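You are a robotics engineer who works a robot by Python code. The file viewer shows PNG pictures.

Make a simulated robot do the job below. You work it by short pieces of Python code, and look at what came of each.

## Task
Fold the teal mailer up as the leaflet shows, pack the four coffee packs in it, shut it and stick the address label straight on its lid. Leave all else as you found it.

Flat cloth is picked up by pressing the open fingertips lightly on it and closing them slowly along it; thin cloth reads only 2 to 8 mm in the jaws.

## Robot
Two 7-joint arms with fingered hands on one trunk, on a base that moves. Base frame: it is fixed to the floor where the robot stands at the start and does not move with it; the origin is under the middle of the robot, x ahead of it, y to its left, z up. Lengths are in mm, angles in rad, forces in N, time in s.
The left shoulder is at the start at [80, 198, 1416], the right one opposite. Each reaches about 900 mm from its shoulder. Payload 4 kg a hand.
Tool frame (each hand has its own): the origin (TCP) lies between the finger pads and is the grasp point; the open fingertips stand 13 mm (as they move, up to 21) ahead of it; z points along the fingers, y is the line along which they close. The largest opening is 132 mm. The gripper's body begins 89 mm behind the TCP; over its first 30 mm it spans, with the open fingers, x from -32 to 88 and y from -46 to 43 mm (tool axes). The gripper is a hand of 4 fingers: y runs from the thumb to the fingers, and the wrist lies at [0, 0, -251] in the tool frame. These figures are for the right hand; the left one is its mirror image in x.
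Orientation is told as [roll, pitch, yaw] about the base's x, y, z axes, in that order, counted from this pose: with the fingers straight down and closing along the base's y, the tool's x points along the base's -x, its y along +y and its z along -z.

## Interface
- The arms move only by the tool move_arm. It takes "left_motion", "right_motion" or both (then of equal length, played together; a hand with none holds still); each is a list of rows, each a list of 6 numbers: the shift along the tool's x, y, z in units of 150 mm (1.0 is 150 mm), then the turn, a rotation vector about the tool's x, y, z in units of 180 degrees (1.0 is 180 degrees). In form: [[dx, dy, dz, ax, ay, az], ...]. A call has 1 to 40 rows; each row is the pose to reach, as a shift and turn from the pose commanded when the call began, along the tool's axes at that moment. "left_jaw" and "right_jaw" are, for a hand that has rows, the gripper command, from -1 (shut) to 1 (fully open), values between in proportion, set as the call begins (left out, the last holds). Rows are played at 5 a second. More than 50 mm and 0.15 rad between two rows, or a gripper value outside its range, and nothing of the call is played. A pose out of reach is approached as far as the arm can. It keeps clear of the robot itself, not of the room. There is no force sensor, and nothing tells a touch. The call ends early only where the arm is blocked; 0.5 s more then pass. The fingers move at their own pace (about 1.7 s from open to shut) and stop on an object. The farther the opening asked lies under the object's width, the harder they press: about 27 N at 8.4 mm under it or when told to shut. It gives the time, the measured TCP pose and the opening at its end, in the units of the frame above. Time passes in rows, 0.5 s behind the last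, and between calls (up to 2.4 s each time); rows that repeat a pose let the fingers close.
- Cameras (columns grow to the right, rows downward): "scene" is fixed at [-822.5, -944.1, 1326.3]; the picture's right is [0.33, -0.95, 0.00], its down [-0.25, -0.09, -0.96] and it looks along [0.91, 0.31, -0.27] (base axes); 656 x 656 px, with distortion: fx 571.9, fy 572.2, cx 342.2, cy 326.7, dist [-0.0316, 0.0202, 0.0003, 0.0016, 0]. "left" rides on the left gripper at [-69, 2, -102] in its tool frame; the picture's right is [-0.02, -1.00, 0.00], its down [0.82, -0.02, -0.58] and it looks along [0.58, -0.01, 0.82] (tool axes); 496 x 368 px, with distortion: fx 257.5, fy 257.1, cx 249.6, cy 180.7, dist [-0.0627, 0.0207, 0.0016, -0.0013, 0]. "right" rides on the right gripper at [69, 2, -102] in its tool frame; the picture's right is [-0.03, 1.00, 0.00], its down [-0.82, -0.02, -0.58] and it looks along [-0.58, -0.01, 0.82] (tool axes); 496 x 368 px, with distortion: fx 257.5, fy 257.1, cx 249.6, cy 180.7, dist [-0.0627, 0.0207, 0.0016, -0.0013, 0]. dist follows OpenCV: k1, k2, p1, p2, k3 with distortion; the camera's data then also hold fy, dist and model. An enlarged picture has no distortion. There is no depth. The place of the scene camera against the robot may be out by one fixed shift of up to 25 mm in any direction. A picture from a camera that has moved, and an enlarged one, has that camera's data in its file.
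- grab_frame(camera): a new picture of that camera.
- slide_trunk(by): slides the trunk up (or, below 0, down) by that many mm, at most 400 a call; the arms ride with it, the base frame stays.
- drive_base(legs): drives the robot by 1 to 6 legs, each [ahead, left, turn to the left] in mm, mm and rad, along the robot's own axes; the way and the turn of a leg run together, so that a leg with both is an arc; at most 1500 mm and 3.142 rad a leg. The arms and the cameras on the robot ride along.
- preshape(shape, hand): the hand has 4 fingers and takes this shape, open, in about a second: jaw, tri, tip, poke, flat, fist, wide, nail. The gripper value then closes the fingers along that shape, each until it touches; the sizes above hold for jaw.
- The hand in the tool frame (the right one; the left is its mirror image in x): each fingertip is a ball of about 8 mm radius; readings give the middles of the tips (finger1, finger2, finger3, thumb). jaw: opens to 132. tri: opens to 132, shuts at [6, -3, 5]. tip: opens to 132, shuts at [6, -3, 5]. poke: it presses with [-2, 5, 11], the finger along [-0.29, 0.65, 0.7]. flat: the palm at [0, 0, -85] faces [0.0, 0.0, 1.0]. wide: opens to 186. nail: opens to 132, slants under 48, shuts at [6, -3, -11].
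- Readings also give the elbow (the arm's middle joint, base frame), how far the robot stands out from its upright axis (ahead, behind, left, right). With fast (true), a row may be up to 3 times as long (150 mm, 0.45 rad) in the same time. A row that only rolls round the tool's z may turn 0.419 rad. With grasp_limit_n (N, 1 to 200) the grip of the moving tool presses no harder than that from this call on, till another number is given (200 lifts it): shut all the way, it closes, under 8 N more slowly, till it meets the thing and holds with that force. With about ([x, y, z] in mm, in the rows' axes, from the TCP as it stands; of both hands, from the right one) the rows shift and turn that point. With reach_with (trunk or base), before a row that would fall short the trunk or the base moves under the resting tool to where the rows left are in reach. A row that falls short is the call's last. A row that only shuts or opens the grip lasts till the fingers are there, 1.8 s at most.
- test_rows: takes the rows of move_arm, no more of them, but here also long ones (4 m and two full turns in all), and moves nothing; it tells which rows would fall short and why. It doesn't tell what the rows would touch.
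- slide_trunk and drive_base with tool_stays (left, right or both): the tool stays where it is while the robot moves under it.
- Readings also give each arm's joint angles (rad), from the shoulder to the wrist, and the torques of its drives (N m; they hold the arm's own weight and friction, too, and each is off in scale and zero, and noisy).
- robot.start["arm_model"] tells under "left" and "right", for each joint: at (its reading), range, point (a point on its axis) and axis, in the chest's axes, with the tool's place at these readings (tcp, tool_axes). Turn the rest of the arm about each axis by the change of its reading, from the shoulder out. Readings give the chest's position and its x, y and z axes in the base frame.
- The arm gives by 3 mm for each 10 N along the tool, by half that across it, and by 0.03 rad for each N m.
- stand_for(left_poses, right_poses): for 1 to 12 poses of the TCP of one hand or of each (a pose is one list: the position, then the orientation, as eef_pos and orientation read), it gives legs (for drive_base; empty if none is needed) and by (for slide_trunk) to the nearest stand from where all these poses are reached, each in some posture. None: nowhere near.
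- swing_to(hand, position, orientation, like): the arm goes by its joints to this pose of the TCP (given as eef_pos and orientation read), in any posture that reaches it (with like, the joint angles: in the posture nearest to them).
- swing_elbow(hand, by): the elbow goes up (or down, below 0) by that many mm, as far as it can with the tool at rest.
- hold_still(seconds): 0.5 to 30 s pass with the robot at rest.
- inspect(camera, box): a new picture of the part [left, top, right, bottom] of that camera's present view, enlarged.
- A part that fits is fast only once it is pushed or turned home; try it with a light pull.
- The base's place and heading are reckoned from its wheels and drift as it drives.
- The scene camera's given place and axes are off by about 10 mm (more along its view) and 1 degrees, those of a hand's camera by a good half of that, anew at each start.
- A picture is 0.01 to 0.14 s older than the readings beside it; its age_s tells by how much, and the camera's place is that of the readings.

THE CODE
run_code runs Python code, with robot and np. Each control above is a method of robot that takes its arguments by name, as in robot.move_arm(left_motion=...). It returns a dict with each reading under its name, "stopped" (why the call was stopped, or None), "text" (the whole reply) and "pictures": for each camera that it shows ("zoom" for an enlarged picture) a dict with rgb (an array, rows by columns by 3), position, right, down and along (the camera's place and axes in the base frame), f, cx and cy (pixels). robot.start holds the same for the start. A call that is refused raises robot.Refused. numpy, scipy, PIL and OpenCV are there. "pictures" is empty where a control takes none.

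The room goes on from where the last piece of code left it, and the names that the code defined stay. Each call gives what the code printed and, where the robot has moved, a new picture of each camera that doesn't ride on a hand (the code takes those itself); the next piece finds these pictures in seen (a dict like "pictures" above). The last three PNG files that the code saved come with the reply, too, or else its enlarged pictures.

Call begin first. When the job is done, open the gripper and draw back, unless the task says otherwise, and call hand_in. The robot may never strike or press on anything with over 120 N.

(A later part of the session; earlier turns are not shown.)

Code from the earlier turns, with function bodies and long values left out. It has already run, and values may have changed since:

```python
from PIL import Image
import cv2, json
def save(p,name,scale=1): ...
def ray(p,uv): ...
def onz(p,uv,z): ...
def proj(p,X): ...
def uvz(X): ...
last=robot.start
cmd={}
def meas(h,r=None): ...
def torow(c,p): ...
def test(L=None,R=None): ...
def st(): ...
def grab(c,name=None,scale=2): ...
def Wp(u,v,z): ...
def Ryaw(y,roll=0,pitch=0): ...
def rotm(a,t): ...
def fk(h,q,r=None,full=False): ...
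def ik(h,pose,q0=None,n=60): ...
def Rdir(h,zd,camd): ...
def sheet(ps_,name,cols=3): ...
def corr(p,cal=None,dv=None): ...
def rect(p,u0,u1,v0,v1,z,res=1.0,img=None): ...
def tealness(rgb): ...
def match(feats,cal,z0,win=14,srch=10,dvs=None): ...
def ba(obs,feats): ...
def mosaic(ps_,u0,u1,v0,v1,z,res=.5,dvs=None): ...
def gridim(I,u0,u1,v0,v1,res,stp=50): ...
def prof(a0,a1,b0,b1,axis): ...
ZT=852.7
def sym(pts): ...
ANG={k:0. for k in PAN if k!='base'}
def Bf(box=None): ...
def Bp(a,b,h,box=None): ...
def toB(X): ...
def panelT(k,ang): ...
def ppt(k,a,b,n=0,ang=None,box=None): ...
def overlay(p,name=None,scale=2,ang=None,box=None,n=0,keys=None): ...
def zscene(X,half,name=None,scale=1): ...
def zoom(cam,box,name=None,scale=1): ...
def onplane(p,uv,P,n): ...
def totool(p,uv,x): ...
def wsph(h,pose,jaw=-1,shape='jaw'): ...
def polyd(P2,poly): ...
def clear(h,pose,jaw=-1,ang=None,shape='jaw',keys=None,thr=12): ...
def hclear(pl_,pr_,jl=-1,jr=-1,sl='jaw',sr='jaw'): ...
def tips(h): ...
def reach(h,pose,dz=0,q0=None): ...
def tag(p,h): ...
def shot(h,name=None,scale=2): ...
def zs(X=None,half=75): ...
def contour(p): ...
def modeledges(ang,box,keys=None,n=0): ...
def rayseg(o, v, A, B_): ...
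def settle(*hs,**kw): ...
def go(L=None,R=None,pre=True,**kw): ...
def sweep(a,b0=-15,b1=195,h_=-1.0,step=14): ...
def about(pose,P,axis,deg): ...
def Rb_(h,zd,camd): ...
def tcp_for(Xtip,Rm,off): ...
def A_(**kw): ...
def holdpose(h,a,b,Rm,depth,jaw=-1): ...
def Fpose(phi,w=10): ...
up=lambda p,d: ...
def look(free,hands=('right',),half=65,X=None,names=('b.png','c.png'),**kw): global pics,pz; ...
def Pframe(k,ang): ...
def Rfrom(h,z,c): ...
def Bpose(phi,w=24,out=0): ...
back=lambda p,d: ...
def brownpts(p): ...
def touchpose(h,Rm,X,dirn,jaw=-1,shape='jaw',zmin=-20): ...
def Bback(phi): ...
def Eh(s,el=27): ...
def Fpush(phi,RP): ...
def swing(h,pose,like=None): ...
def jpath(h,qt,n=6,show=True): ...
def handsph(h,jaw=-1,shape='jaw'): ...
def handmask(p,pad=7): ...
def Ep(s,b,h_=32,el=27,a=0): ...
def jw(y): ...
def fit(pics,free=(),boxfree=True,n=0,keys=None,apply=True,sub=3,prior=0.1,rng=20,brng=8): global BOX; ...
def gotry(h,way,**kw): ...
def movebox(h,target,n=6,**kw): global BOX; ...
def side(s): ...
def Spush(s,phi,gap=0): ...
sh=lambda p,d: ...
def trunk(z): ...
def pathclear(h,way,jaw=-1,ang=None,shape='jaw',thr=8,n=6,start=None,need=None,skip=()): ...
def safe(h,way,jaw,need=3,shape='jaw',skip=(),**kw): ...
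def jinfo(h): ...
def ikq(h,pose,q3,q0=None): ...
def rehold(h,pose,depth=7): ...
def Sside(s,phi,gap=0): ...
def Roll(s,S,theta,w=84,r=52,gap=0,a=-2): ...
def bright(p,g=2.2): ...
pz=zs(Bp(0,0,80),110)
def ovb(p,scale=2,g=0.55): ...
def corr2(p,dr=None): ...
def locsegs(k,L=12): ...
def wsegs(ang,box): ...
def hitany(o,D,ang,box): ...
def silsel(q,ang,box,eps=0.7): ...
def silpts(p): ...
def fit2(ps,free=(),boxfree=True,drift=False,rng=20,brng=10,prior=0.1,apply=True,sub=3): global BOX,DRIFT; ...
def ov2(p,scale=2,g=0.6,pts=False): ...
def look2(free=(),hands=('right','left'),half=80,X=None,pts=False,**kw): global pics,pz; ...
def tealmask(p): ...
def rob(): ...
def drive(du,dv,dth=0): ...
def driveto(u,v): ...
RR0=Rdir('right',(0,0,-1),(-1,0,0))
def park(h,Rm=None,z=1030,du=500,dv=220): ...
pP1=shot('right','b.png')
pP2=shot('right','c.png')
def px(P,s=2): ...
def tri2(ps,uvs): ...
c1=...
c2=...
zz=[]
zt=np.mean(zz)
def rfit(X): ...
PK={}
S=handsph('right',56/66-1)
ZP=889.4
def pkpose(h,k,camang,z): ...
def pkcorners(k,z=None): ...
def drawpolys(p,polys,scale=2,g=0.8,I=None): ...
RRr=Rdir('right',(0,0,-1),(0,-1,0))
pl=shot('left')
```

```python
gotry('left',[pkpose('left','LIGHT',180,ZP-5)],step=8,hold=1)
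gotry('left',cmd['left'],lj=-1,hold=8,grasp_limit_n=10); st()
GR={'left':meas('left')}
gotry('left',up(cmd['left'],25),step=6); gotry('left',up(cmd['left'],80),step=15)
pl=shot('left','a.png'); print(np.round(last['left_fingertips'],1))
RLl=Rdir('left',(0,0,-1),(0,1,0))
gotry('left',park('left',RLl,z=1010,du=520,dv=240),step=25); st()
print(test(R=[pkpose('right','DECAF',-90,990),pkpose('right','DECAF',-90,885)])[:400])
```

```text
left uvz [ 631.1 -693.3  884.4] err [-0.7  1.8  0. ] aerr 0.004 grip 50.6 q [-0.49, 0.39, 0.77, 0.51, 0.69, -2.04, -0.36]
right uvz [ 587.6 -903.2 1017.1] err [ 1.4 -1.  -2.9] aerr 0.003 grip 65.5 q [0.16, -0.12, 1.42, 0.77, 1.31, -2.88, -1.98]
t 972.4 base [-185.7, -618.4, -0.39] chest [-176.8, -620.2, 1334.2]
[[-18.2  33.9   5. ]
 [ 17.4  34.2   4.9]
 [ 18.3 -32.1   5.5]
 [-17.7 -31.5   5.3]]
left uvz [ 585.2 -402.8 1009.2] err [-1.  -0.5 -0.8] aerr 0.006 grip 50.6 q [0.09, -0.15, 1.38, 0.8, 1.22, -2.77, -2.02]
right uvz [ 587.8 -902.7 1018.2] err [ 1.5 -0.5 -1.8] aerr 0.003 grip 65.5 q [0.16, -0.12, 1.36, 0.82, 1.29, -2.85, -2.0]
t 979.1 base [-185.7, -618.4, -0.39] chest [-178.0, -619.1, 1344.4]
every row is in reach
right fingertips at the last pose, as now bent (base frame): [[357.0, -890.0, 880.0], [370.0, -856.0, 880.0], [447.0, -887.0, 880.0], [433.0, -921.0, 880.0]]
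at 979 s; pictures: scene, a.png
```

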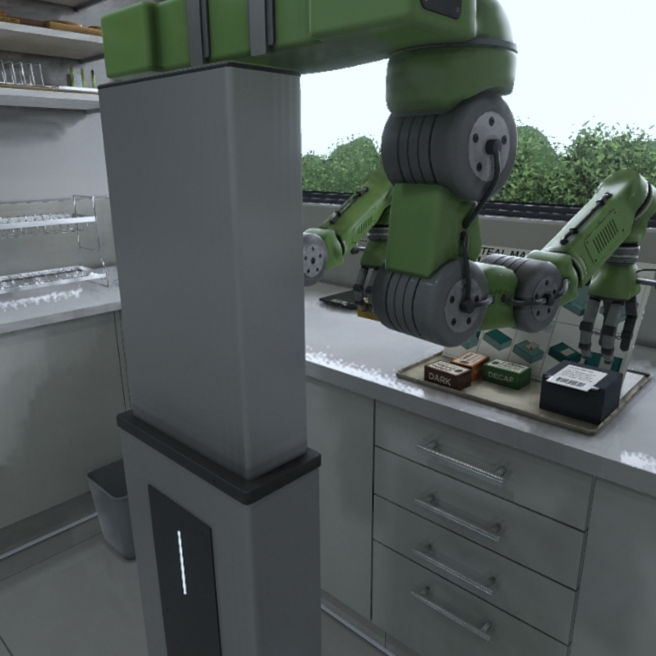

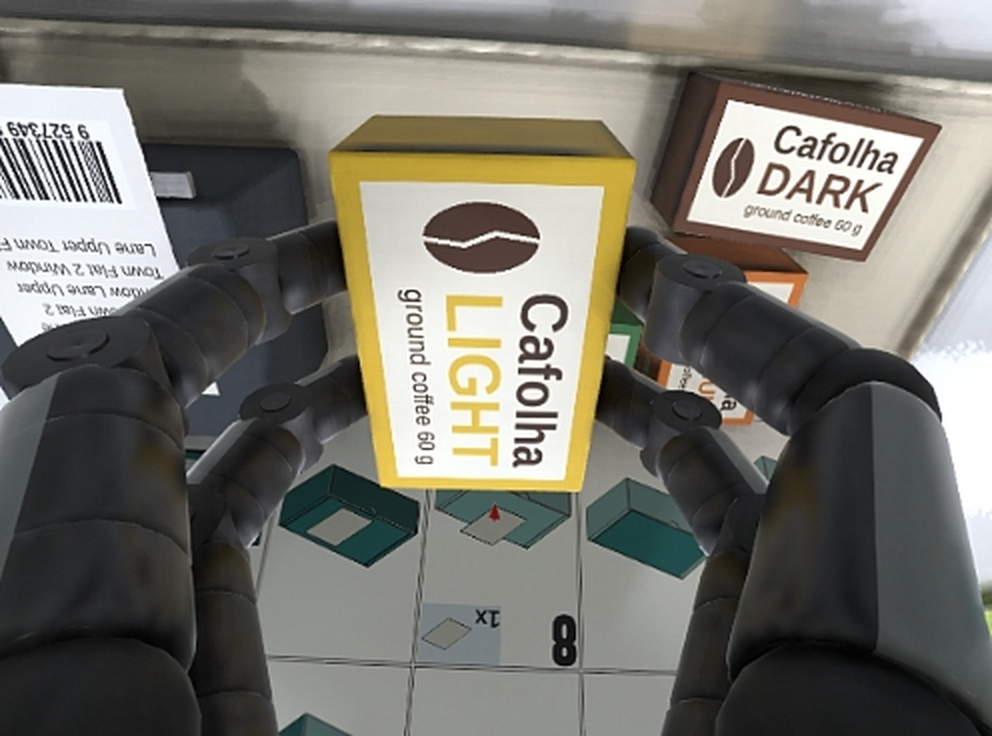

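```python
def inhand(p,h,C,zt):
    o,v=ray(corr(p),px(C)); P,Rm=p['hands'][h][0]; ol=Rm.T@(o-P); vl=v@Rm; X=ol+vl*((zt-ol[2])/vl[:,2:]); r=rfit(X); print('in hand',[np.round(x,1) for x in r]); return r
IH={'left':inhand(pl,'left',[(331,152),(636,160),(583,491),(381,488)],-5)}
gotry('right',[pkpose('right','DECAF',-90,1000)],step=25,rj=68/66-1)
gotry('right',[pkpose('right','DECAF',-90,ZP+30)],step=15); settle('right'); st()
pr=shot('right'); Image.fromarray(drawpolys(pr,[pkcorners(k) for k in PK if k!='LIGHT'])).save('a.png')
save(zs(Wp(710,-665,920),60),'b.png',1.3)
```

```text
in hand [array([0.3, 0.2]), np.float64(-0.5), np.float64(89.0), np.float64(55.4)]
left uvz [ 585.7 -401.9 1010.5] err [-0.5  0.4  0.5] aerr 0.006 grip 50.7 q [0.09, -0.15, 1.38, 0.81, 1.22, -2.77, -2.02]
right uvz [ 707.9 -663.8  921.1] err [-2.7  1.7  1.7] aerr 0.005 grip 67.4 q [-0.3, 0.69, 0.42, 0.58, 0.71, -2.09, -2.14]
t 984.7 base [-185.7, -618.4, -0.39] chest [-176.3, -619.5, 1343.6]
at 985 s; pictures: scene, a.png, b.png
```

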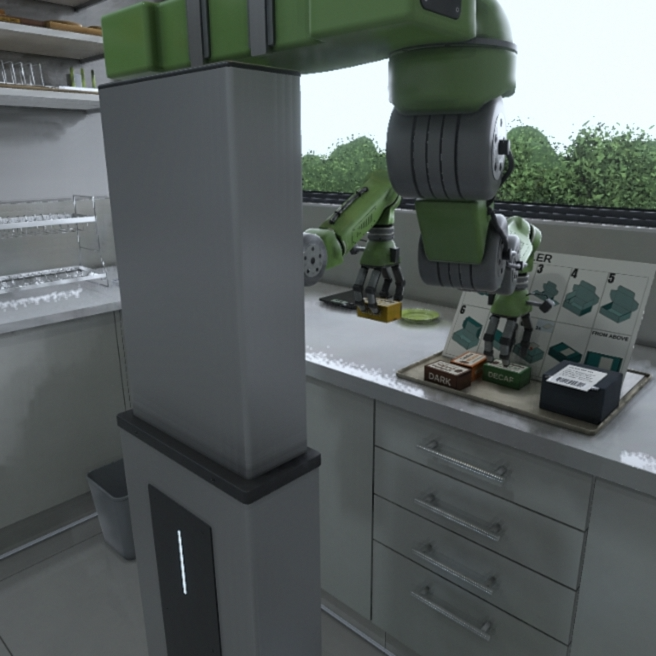

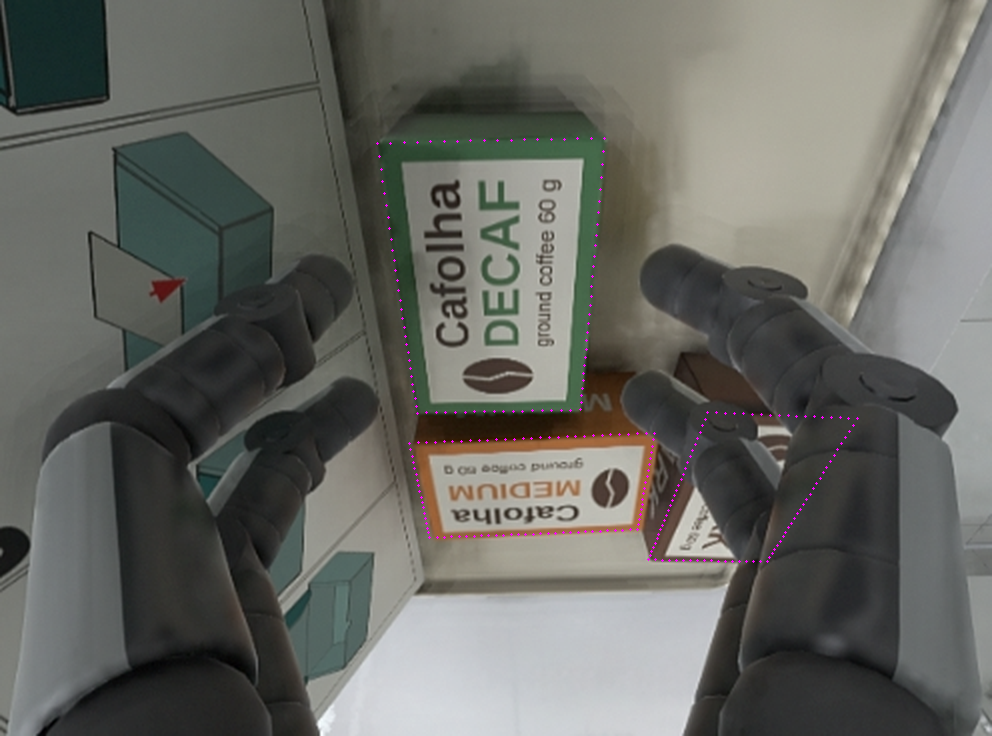

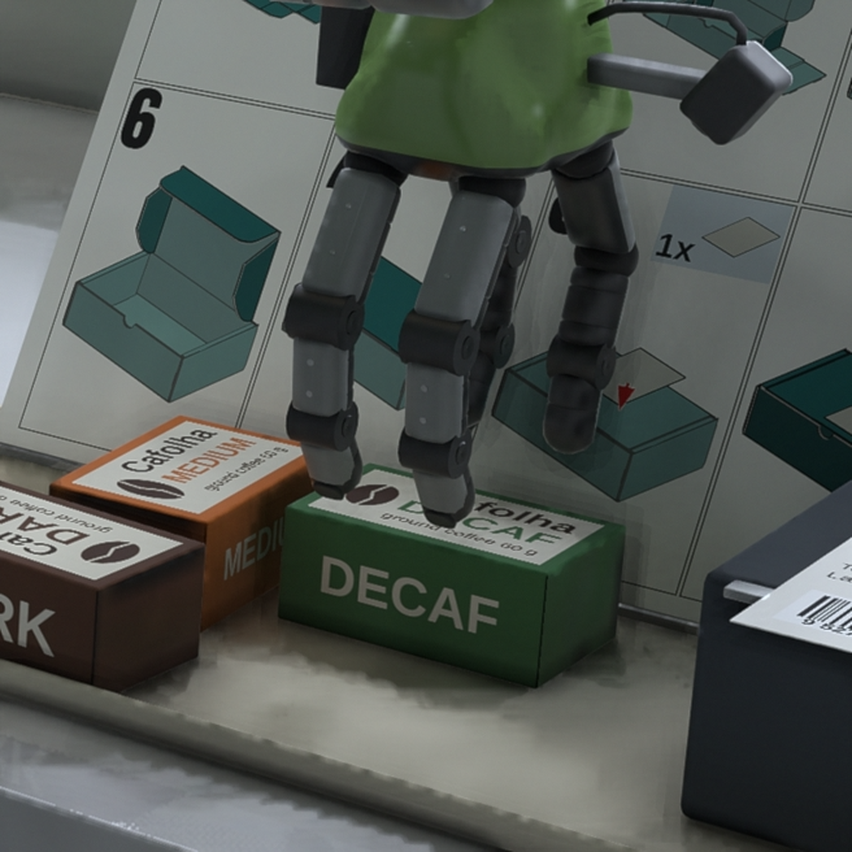

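```python
p=sh(pkpose('right','DECAF',-90,ZP-6),Wp(1,-1,0))
gotry('right',[p],step=7,hold=1)
gotry('right',cmd['right'],rj=-1,hold=8,grasp_limit_n=10); st(); GR['right']=meas('right')
gotry('right',sh(cmd['right'],Wp(-4,-2,25)),step=6); gotry('right',sh(cmd['right'],Wp(-40,0,100)),step=15)
pr=shot('right','a.png')
gotry('right',park('right',RRr,z=1010,du=520,dv=240),step=25); st()
```

```text
left uvz [ 586.1 -401.9 1010.3] err [-0.1  0.3  0.3] aerr 0.006 grip 50.6 q [0.09, -0.15, 1.38, 0.81, 1.22, -2.77, -2.02]
right uvz [ 711.  -664.2  884.5] err [-0.6  2.3  1.1] aerr 0.006 grip 50.0 q [-0.3, 0.74, 0.3, 0.55, 0.63, -1.95, -2.22]
t 989.7 base [-185.7, -618.4, -0.39] chest [-175.9, -619.7, 1343.5]
left uvz [ 584.5 -402.6 1009.2] err [-1.7 -0.3 -0.8] aerr 0.006 grip 50.6 q [0.09, -0.15, 1.38, 0.8, 1.22, -2.77, -2.02]
right uvz [ 584.3 -880.2 1012. ] err [-1.9  2.   2. ] aerr 0.007 grip 49.9 q [0.1, -0.16, 1.41, 0.78, 1.22, -2.78, -2.02]
t 996.0 base [-185.7, -618.4, -0.39] chest [-176.8, -620.0, 1344.1]
at 996 s; pictures: scene, a.png
```

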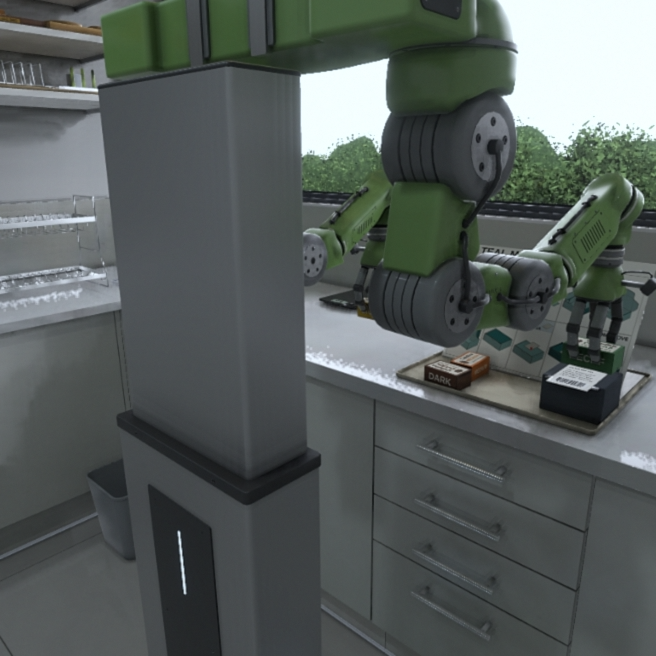

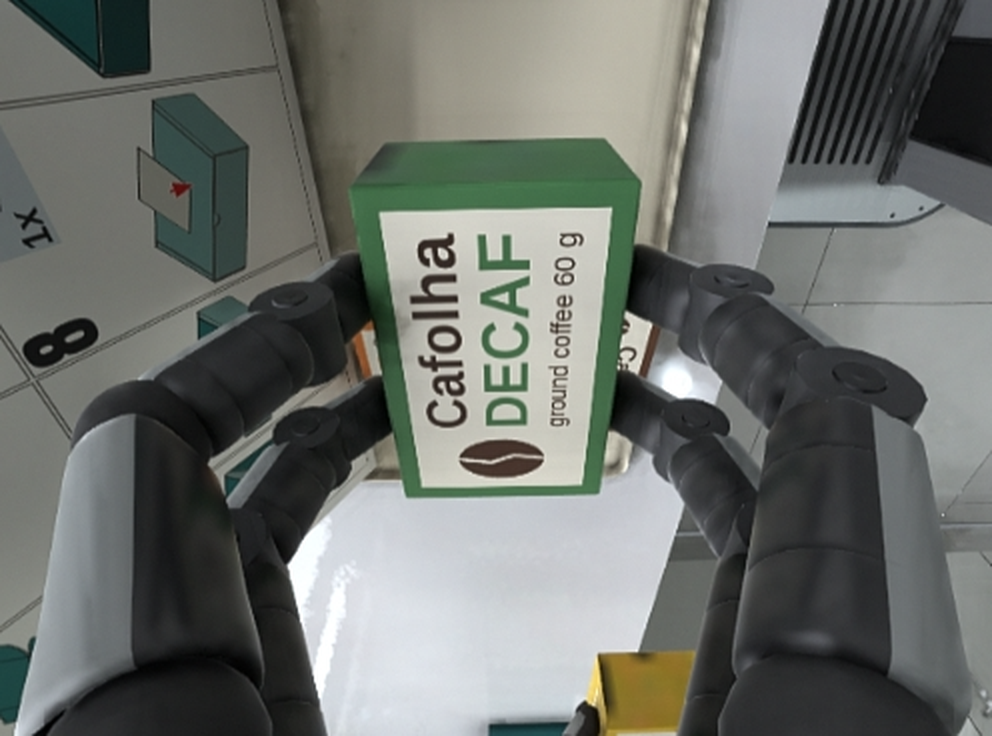

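```python
IH['right']=inhand(pr,'right',[(350,186),(641,179),(599,494),(407,498)],-5)
driveto(55,131)
go(L=(Bp(-25,150,135),RLl),R=(Bp(-25,-150,135),RRr),step=20,hold=2)
look2(('lid',),drift=True,rng=4,brng=20); st()
```

```text
in hand [array([ 0.2, -0.4]), np.float64(-0.2), np.float64(89.8), np.float64(55.4)]
robot [ 64.4 145.2] -0.395 []
fit2 box [613.6 137.8   0.4] {'lid': 0.2} drift [ 3.   5.8 -0.3] med 1.29 inl 0.52
left uvz [584.3 282.9 985. ] err [ 0.2  1.8 -1.2] aerr 0.006 grip 50.6 q [-0.12, -0.12, 1.3, 0.82, 1.1, -2.64, -1.92]
right uvz [589.1 -18.2 988.4] err [-0.5  0.7  2.2] aerr 0.002 grip 49.9 q [-0.09, -0.1, 1.29, 0.8, 1.1, -2.64, -1.96]
t 1002.4 base [115.2, 109.4, -0.393] chest [115.0, 104.2, 1346.2]
at 1002 s; pictures: scene, a.png, b.png
```

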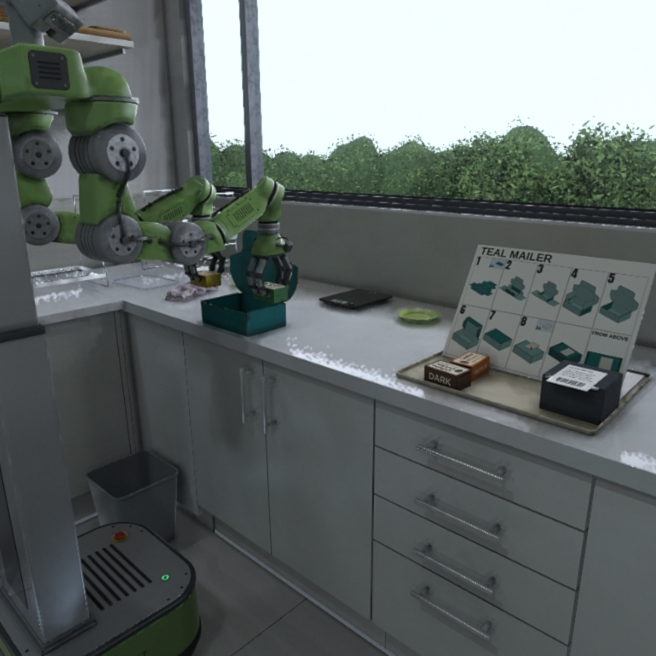

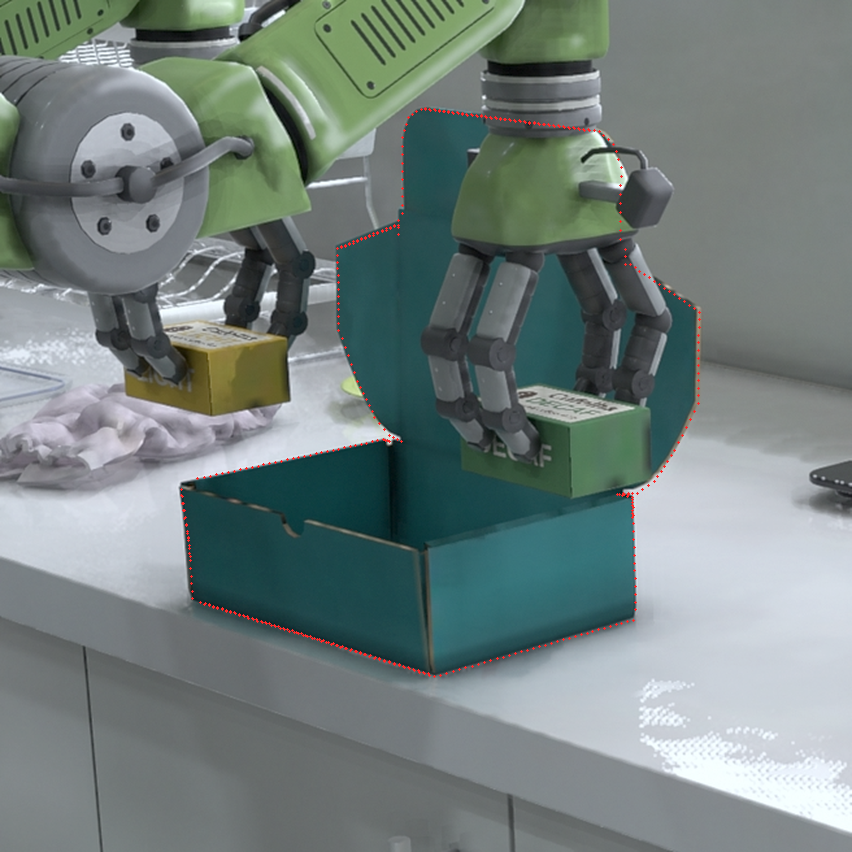

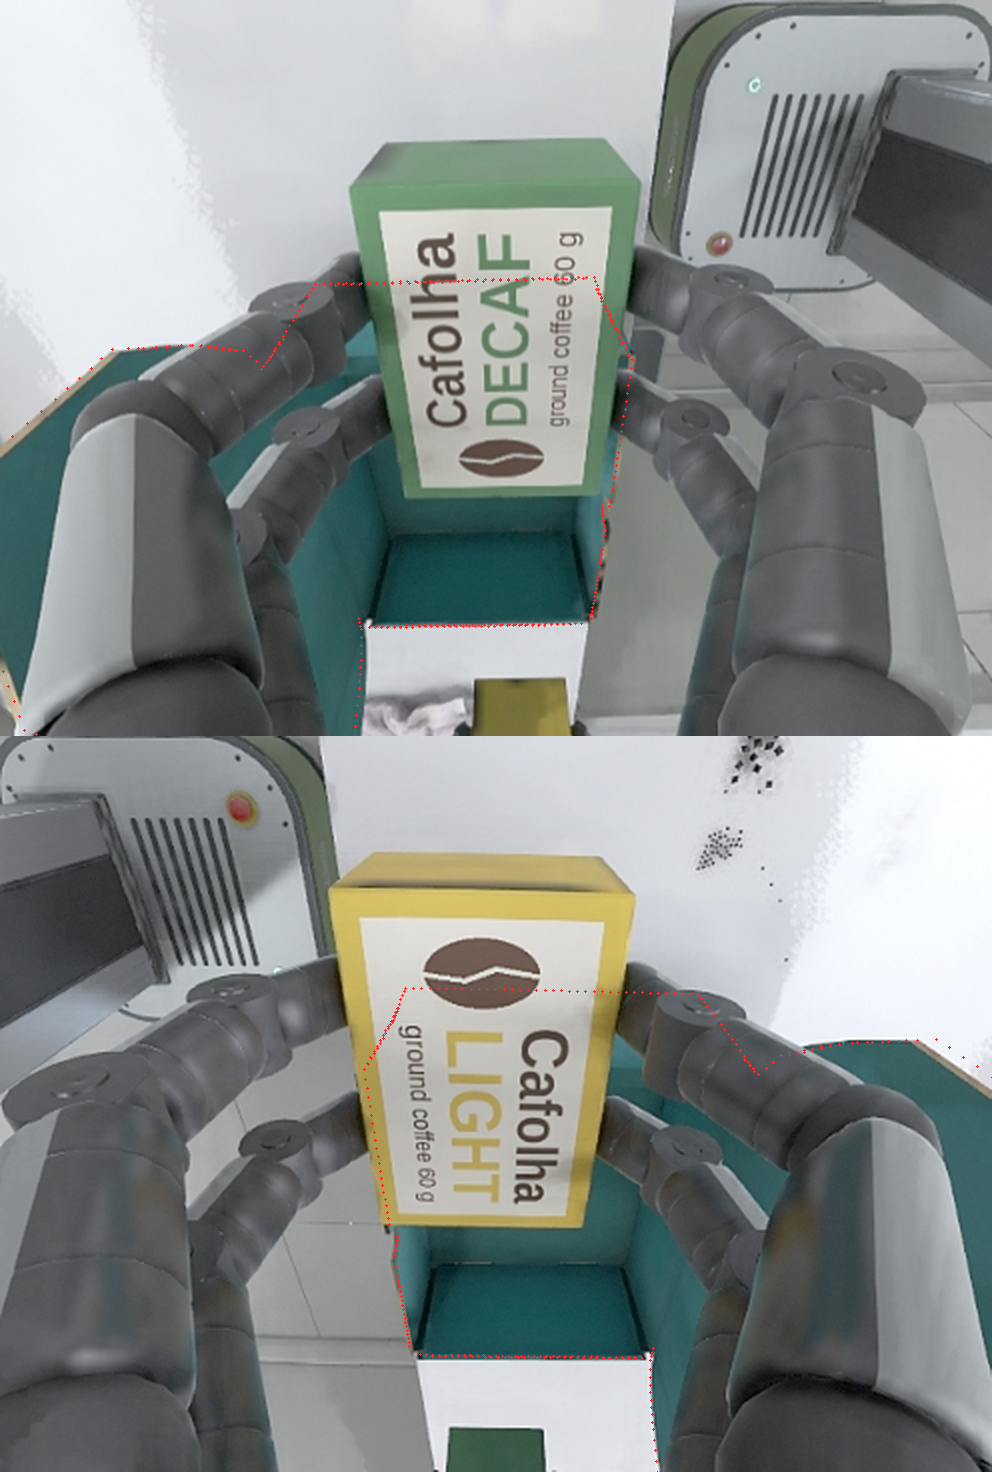

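```python
fit2(pics,free=('lid','dL','dR'),rng=4,brng=5,prior=0.3)
fit2([pz],free=(),boxfree=False,drift=True,brng=6)
RLl=Rb_('left',(0,0,-1),(0,1,0)); RRr=Rb_('right',(0,0,-1),(0,-1,0))
gotry('right',(Bp(-25,-190,150),RRr),step=20)
safe('left',[(Bp(0,46,135),RLl),(Bp(0,46,85),RLl)],54/66-1,step=15) if False else None
pathclear('left',[(Bp(0,46,135),RLl),(Bp(0,46,34),RLl)],56/66-1,thr=15)
gotry('left',[(Bp(0,46,135),RLl),(Bp(0,46,75),RLl)],step=15); settle('left'); st()
pl=shot('left'); pr=shot('right'); Image.fromarray(np.vstack([ov2(pl),ov2(pr)])).save('b.png'); Image.fromarray(ov2(zs(Bp(20,0,100),80),1.3,0.75)).save('a.png')
```

```text
fit2 box [611.7 132.8   5.4] {'lid': 4.2, 'dL': 4.0, 'dR': 4.0} drift [ 3.   5.8 -0.3] med 12.12 inl 0.24
fit2 box [611.7 132.8   5.4] {} drift [0.5 0.  5.7] med 1.33 inl 0.53
  seg 0 {'lid': 13.8}
  seg 1 {'lid': 14.1}
left uvz [608.8 177.7 926.4] err [ 1.3 -0.9  0.2] aerr 0.003 grip 50.6 q [-0.33, 0.1, 0.99, 0.74, 0.86, -2.32, -1.86]
right uvz [ 605.   -58.2 1003. ] err [0.3 0.5 1.8] aerr 0.004 grip 49.9 q [-0.0, -0.02, 1.26, 0.76, 1.14, -2.69, -2.09]
t 1006.9 base [115.2, 109.4, -0.393] chest [114.7, 103.3, 1345.4]
at 1007 s; pictures: scene, b.png, a.png
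```

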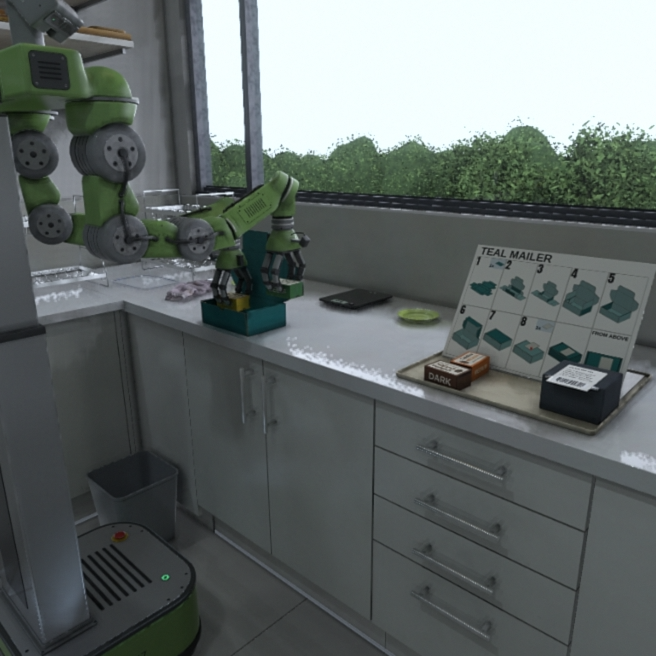

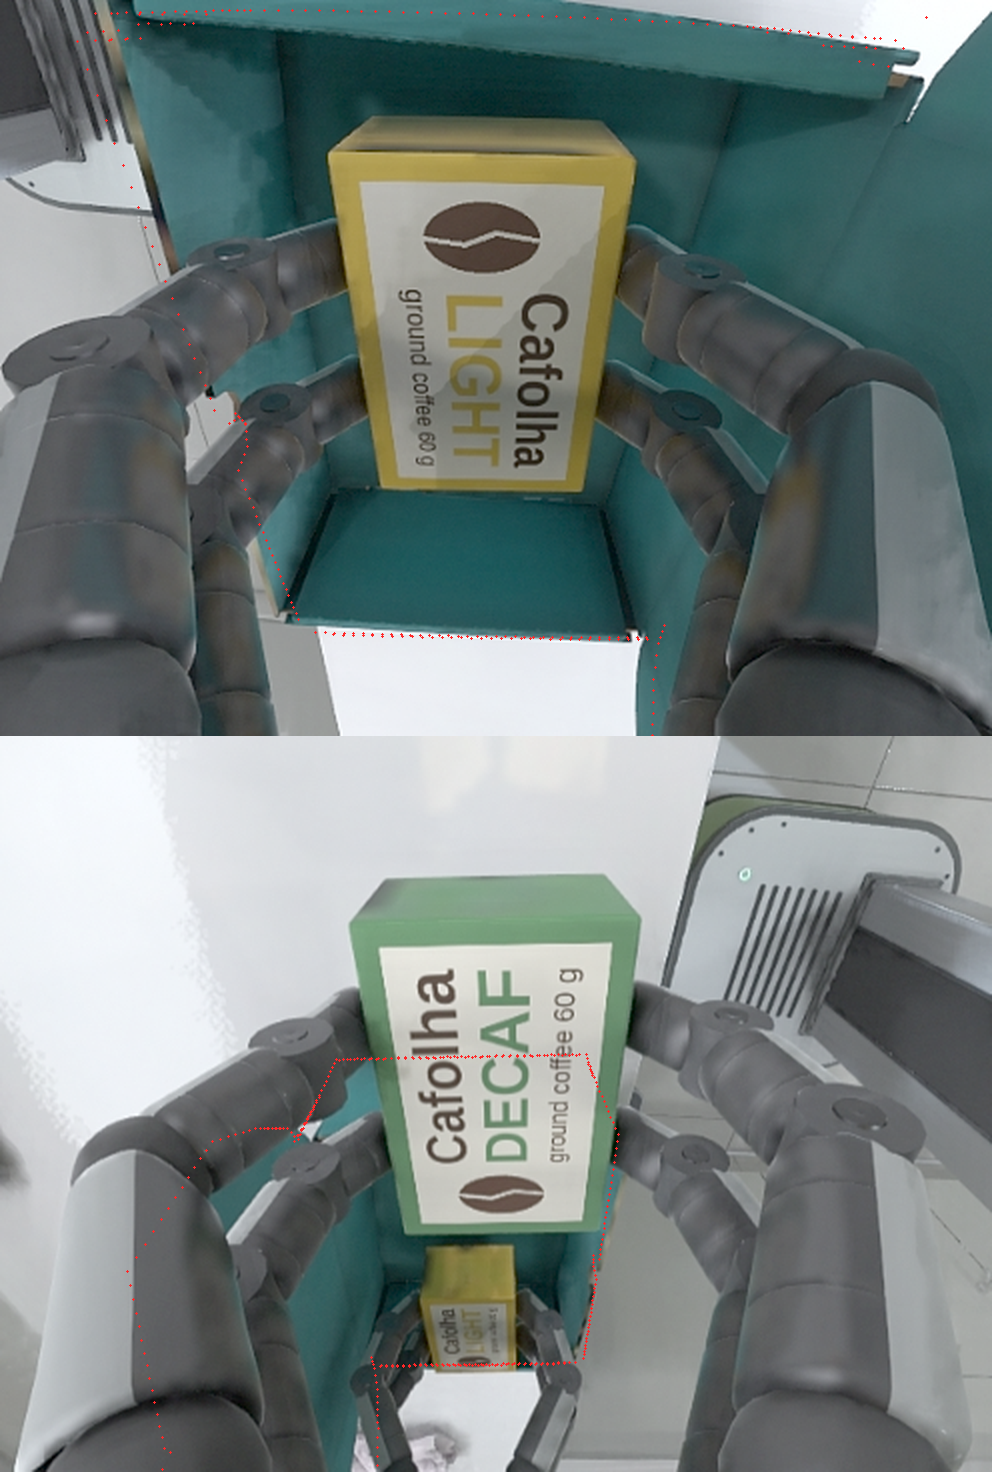

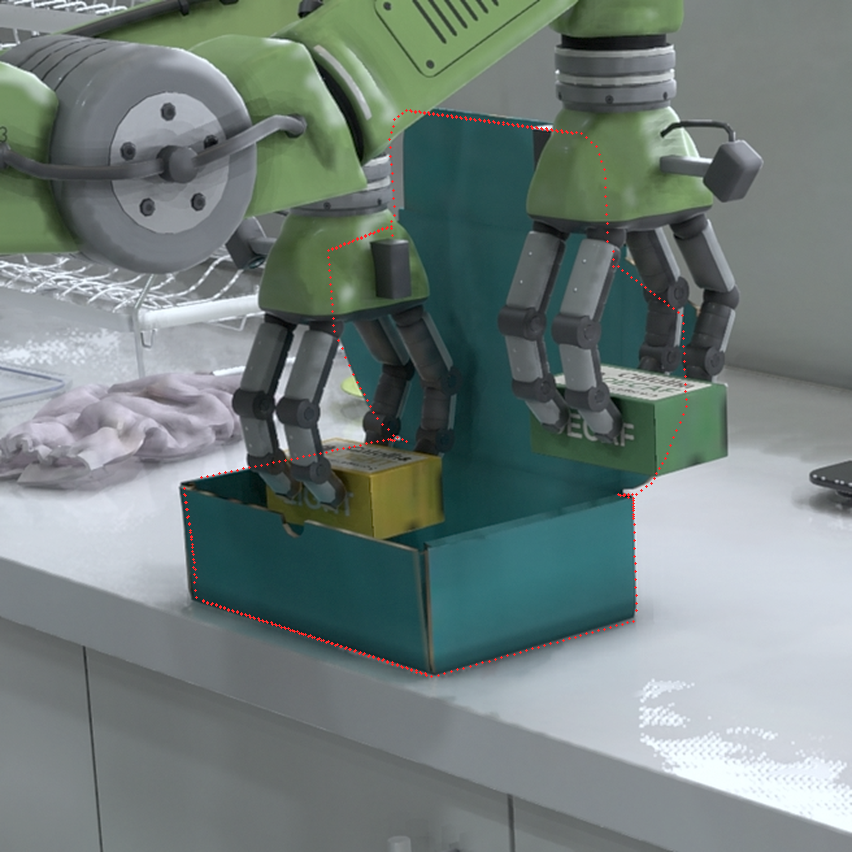

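```python
BOX=np.array([613.6,137.8,0.4]); DRIFT=np.array([3,5.8,-0.3]); ANG.update(lid=1.0,dL=0,dR=0)
HELD={'left':True,'right':True}; OCC=[]
_hm0=handmask
def handmask(p,pad=7):
    m=_hm0(p,14 if p.get('hand')!='scene' else 10); q=corr2(p); boxes=list(OCC)
    for h,(pose,w,shp) in p.get('hands',{}).items():
        if HELD.get(h): boxes.append(np.array([[x,y,z] for x in(-48,48) for y in(-32,32) for z in(-9,36)])@pose[1].T+pose[0])
    for C in boxes:
        d=C-q['position']
        if (d@q['along']>0.5*np.linalg.norm(d,axis=1)).all(): cv2.fillConvexPoly(m,cv2.convexHull(proj(q,C).astype(np.int32)),255)
    return m
def tealmask(p):
    a=cv2.GaussianBlur(np.asarray(p['rgb']).astype(np.float32),(0,0),0.7); r,g,b=a[...,0],a[...,1],a[...,2]
    return ((g-r>np.maximum(4,0.28*g))&(b>0.82*g)&(b<1.4*g)).astype(np.uint8)
fit2([pz]+pics+[pl,pr],free=('lid',),drift=True,rng=3,brng=3,prior=0.3)
Image.fromarray(np.vstack([ov2(pl,pts=True),ov2(pics[1],pts=True)])).save('b.png')
```

```text
fit2 box [611.5 136.4   0.9] {'lid': 0.4} drift [0.9 4.7 0.2] med 0.51 inl 0.81
at 1007 s; pictures: b.png
```

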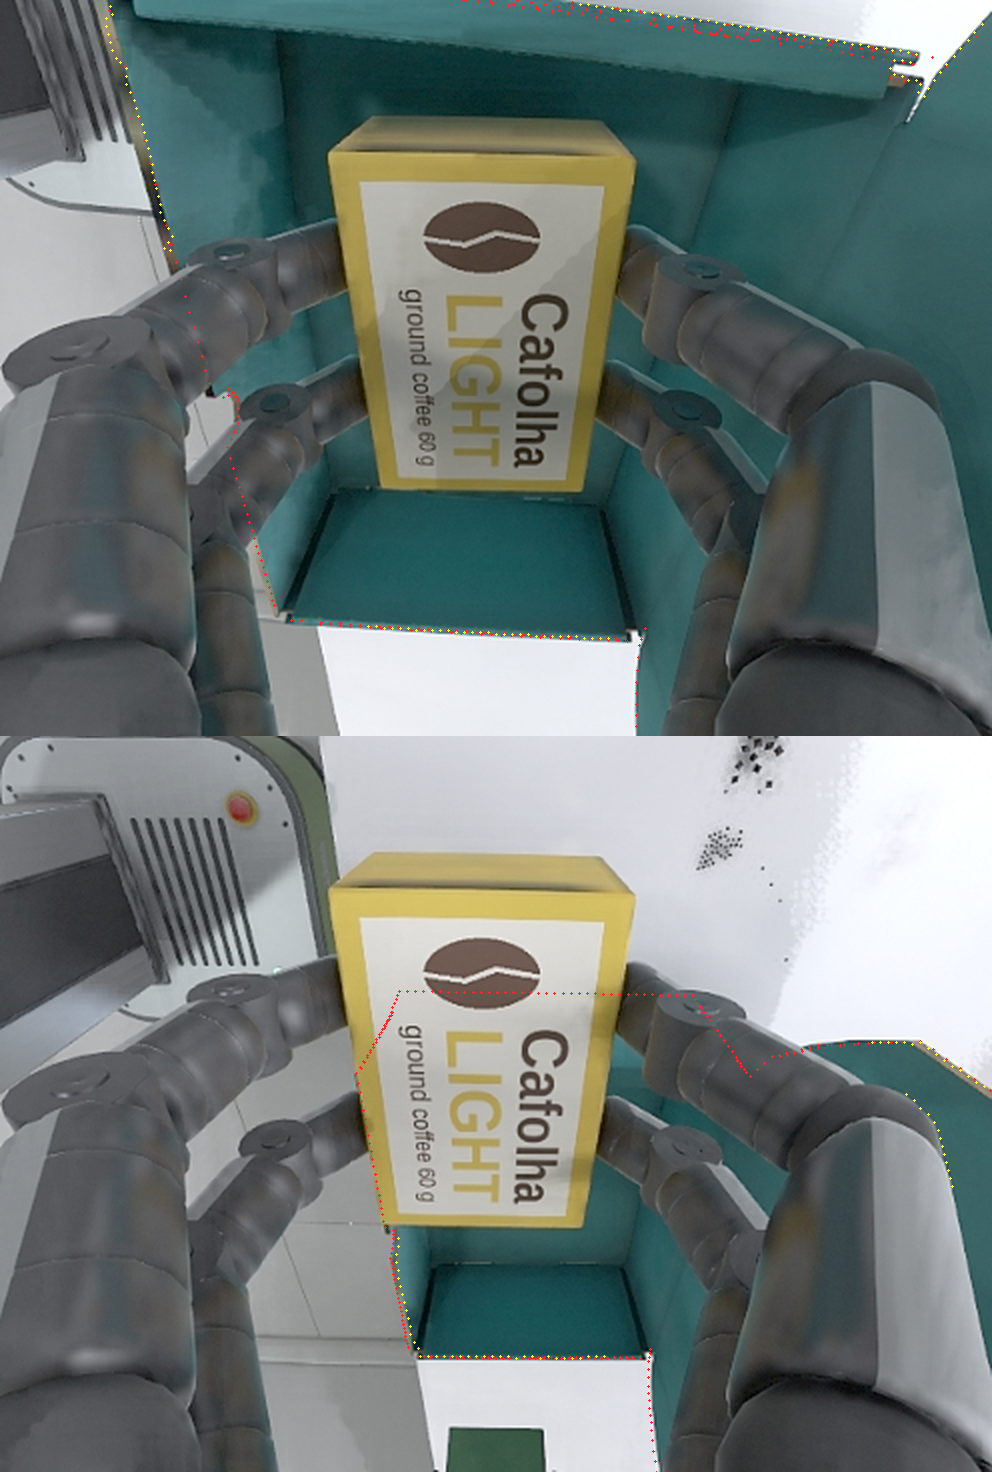

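```python
RLl=Rb_('left',(0,0,-1),(0,1,0)); RRr=Rb_('right',(0,0,-1),(0,-1,0))
gotry('left',[(Bp(1,46,75),RLl)],step=8,astep=0.03)
gotry('left',[(Bp(1,46,40),RLl)],step=8); settle('left'); gotry('left',[(Bp(1,46,33),RLl)],step=3,hold=1); st()
gotry('left',cmd['left'],lj=64/66-1,hold=4); HELD['left']=False
gotry('left',[(Bp(0,46,95),RLl)],step=10); gotry('left',[(Bp(-20,60,125),RLl)],step=15)
pl=shot('left'); Image.fromarray(ov2(pl)).save('b.png'); Image.fromarray(ov2(zs(Bp(20,0,100),80),1.3,0.75)).save('a.png')
for w in (80,100,132):
    S=handsph('right',w/66-1); print(w,np.round(S[(S[:,0]>0)&(S[:,1]>0)&(S[:,2]>-95)][[6,13,20]],1).tolist())
```

```text
left uvz [614.1 181.8 883.8] err [ 2.4 -0.7 -0.4] aerr 0.007 grip 50.6 q [-0.32, 0.14, 0.85, 0.77, 0.76, -2.18, -2.04]
right uvz [ 604.9  -58.1 1003.1] err [0.2 0.6 1.9] aerr 0.004 grip 49.9 q [-0.0, -0.02, 1.26, 0.76, 1.14, -2.69, -2.09]
t 1010.5 base [115.2, 109.4, -0.393] chest [114.7, 103.4, 1345.4]
80 [[18.0, 50.1, -43.5, 11.0], [18.0, 50.5, -12.6, 10.0], [18.0, 47.2, 5.0, 8.0]]
100 [[18.0, 53.2, -44.8, 11.0], [18.0, 57.6, -13.5, 10.0], [18.0, 57.5, 5.0, 8.0]]
132 [[18.0, 58.0, -47.0, 11.0], [18.0, 69.0, -15.0, 10.0], [18.0, 74.0, 5.0, 8.0]]
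at 1016 s; pictures: scene, b.png, a.png
```

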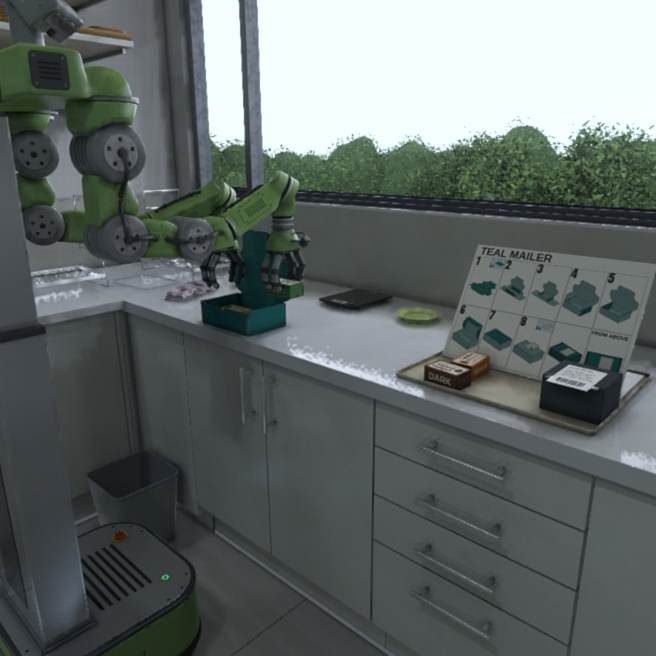

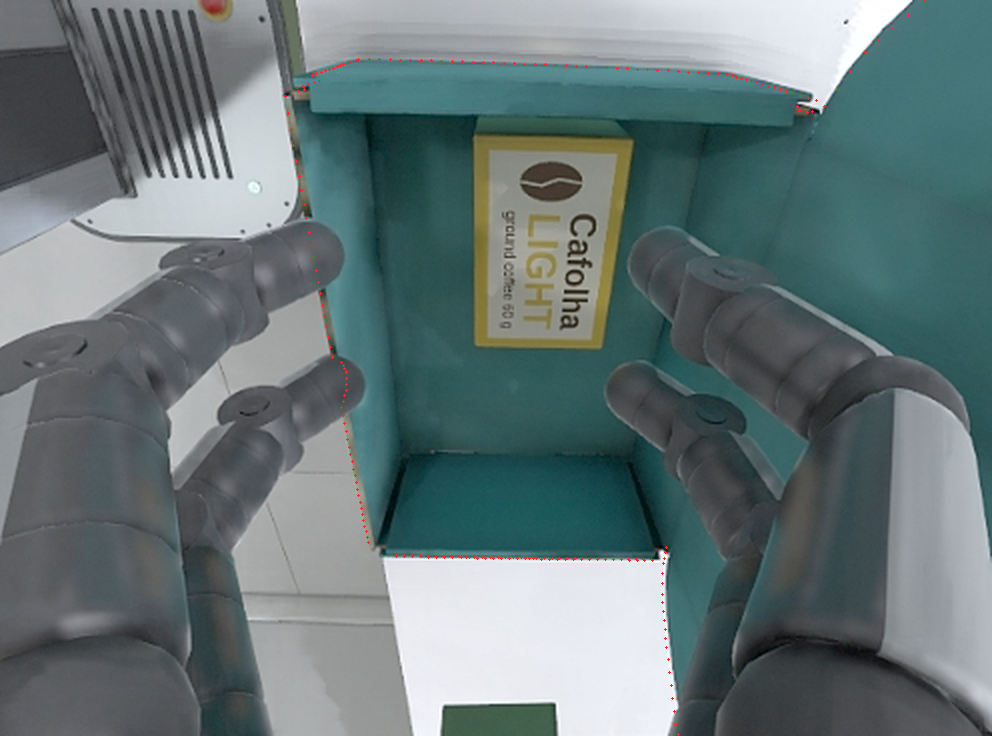

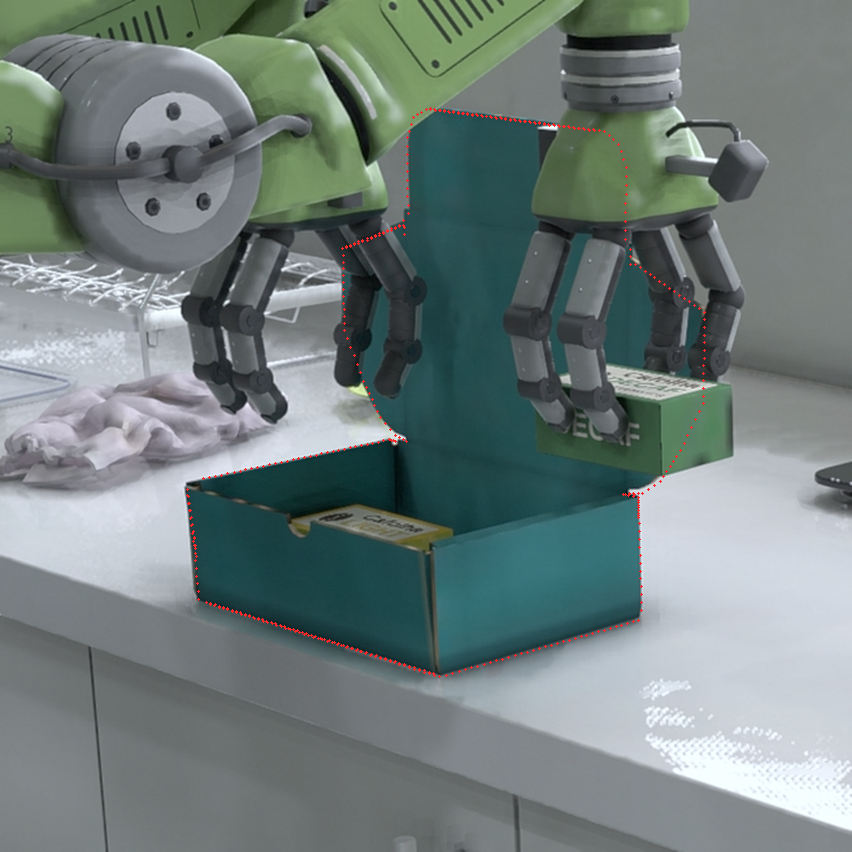

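```python
HP=38.3
def packin(p,C):
    X=toB(onz(corr2(p),px(C),ZT-1.5+HP)); r=rfit(X); print('pack a,b',np.round(r[0],1),'yaw',round(r[1],1),'size',round(r[2],1),round(r[3],1)); return r
rL=packin(pl,[(474,135),(634,139),(603,348),(475,346)])
gotry('left',(Bp(-40,190,150),RLl),step=25,lj=1)
bD=rL[0][1]-92.5
gotry('right',[(Bp(-10,-100,135),RRr),(Bp(1,bD,130),RRr),(Bp(1,bD,80),RRr)],step=15); settle('right'); 
e=toB(meas('right')[0])-toB(cmd['right'][0]); print(e)
gotry('right',[(Bp(1,bD-e[1],40),RRr)],step=8); gotry('right',[(Bp(1,bD-e[1],33),RRr)],step=3,hold=1); st()
gotry('right',cmd['right'],rj=64/66-1,hold=4); HELD['right']=False
gotry('right',[(Bp(0,bD,95),RRr)],step=10); gotry('right',[(Bp(-20,-50,135),RRr)],step=15); gotry('right',cmd['right'],rj=1,hold=4)
pr=shot('right'); Image.fromarray(ov2(pr)).save('b.png'); Image.fromarray(ov2(zs(Bp(20,0,100),80),1.3,0.75)).save('a.png')
```

```text
pack a,b [ 2.4 45.9] yaw 90.7 size 87.5 56.0
[-1.6 -1.6 -1.2]
left uvz [ 567.7  326.1 1002.8] err [-0.8  0.3  1.6] aerr 0.007 grip 132.0 q [-0.03, -0.24, 1.45, 0.8, 1.13, -2.68, -1.96]
right uvz [611.2  91.4 883.6] err [-2.   0.  -0.6] aerr 0.004 grip 49.9 q [-0.31, 0.13, 0.86, 0.77, 0.77, -2.18, -2.08]
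t 1023.7 base [115.2, 109.4, -0.393] chest [115.7, 103.5, 1345.4]
at 1031 s; pictures: scene, b.png, a.png
```

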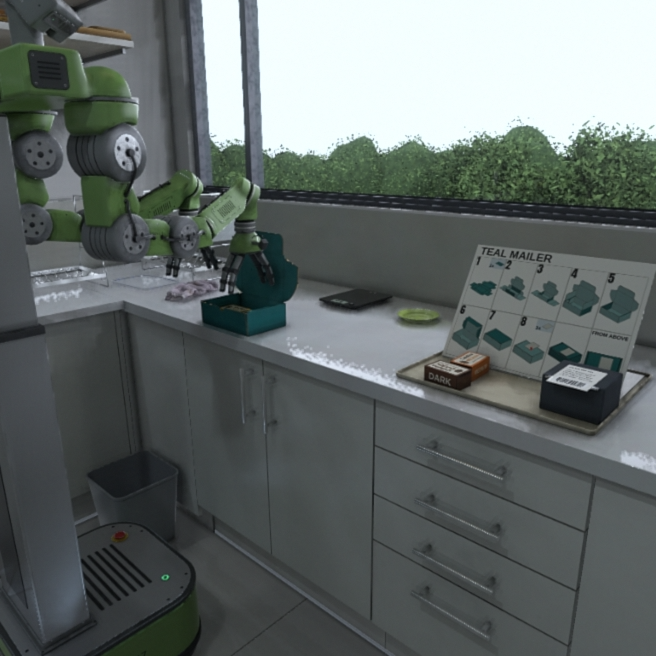

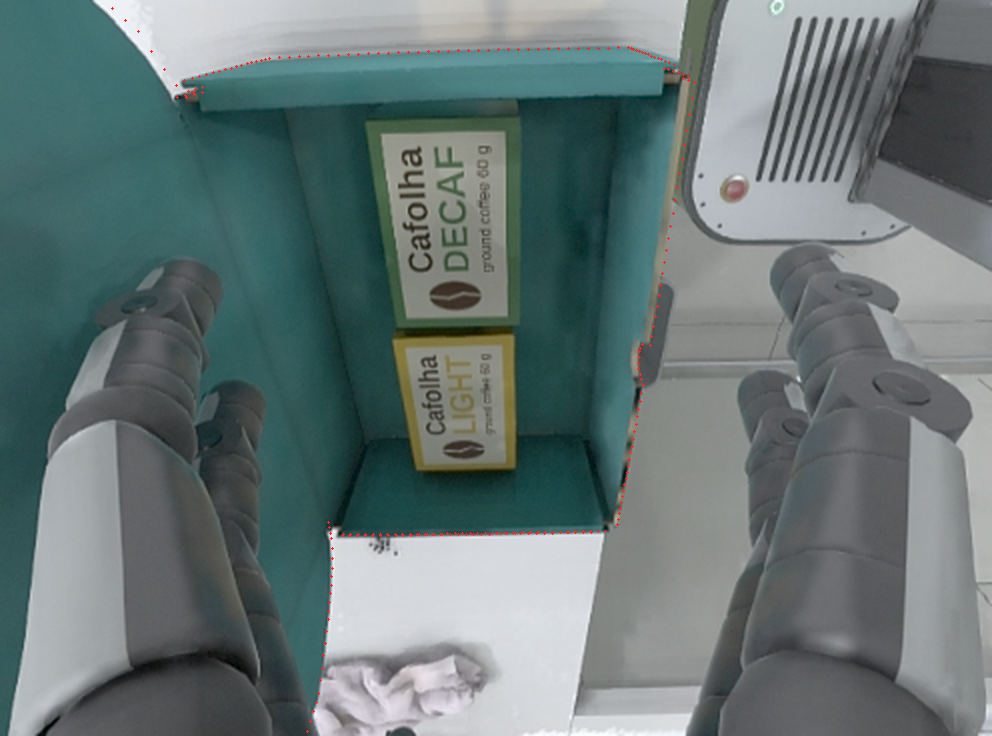

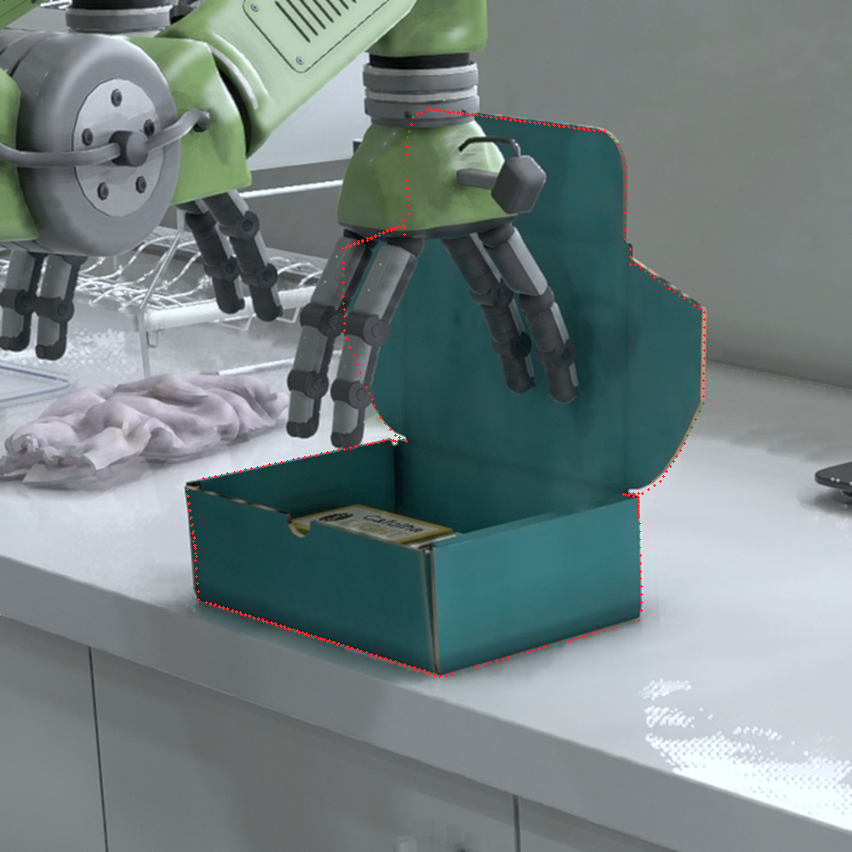

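```python
rD=packin(pr,[(366,122),(521,117),(520,325),(396,327)]); rL=packin(pr,[(393,336),(514,334),(515,468),(416,471)])
for b in (rD[0][1],rL[0][1]):
    if b>0: gotry('left',(Bp(-40,250,150),RLl),step=25)
    safe('right',[(Bp(-114,b,105),RRr)],1); settle('right')
    safe('right',[(Bp(-114,b,27),RRr)],1,step=10)
    gotry('right',[(Bp(-68,b,27),RRr)],step=3.5,hold=1); print(np.round(toB(np.array(tips('right'))),1))
    gotry('right',[(Bp(-80,b,30),RRr),(Bp(-84,b,105),RRr)],step=10)
gotry('right',[(Bp(-30,-50,135),RRr)],step=20,hold=1)
pr=shot('right'); pz=zs(Bp(20,0,100),80); fit2([pz,pr],rng=3,brng=4); Image.fromarray(ov2(pr)).save('b.png'); Image.fromarray(ov2(pz,1.3,0.75)).save('a.png')
```

```text
pack a,b [  0.2 -46.1] yaw 89.7 size 87.5 56.0
pack a,b [ 2.9 47.4] yaw 90.2 size 89.9 55.7
[[-144.1  -64.8   22.5]
 [-143.3  -28.5   23.1]
 [   3.9  -27.8   21.4]
 [   4.2  -65.2   20.8]]
[[-143.2   32.4   24.2]
 [-142.3   68.7   24.9]
 [   4.9   68.9   23.7]
 [   5.1   31.5   23. ]]
fit2 box [613.4 138.1   1.3] {} drift [0.9 4.7 0.2] med 0.54 inl 0.82
at 1054 s; pictures: scene, b.png, a.png
```

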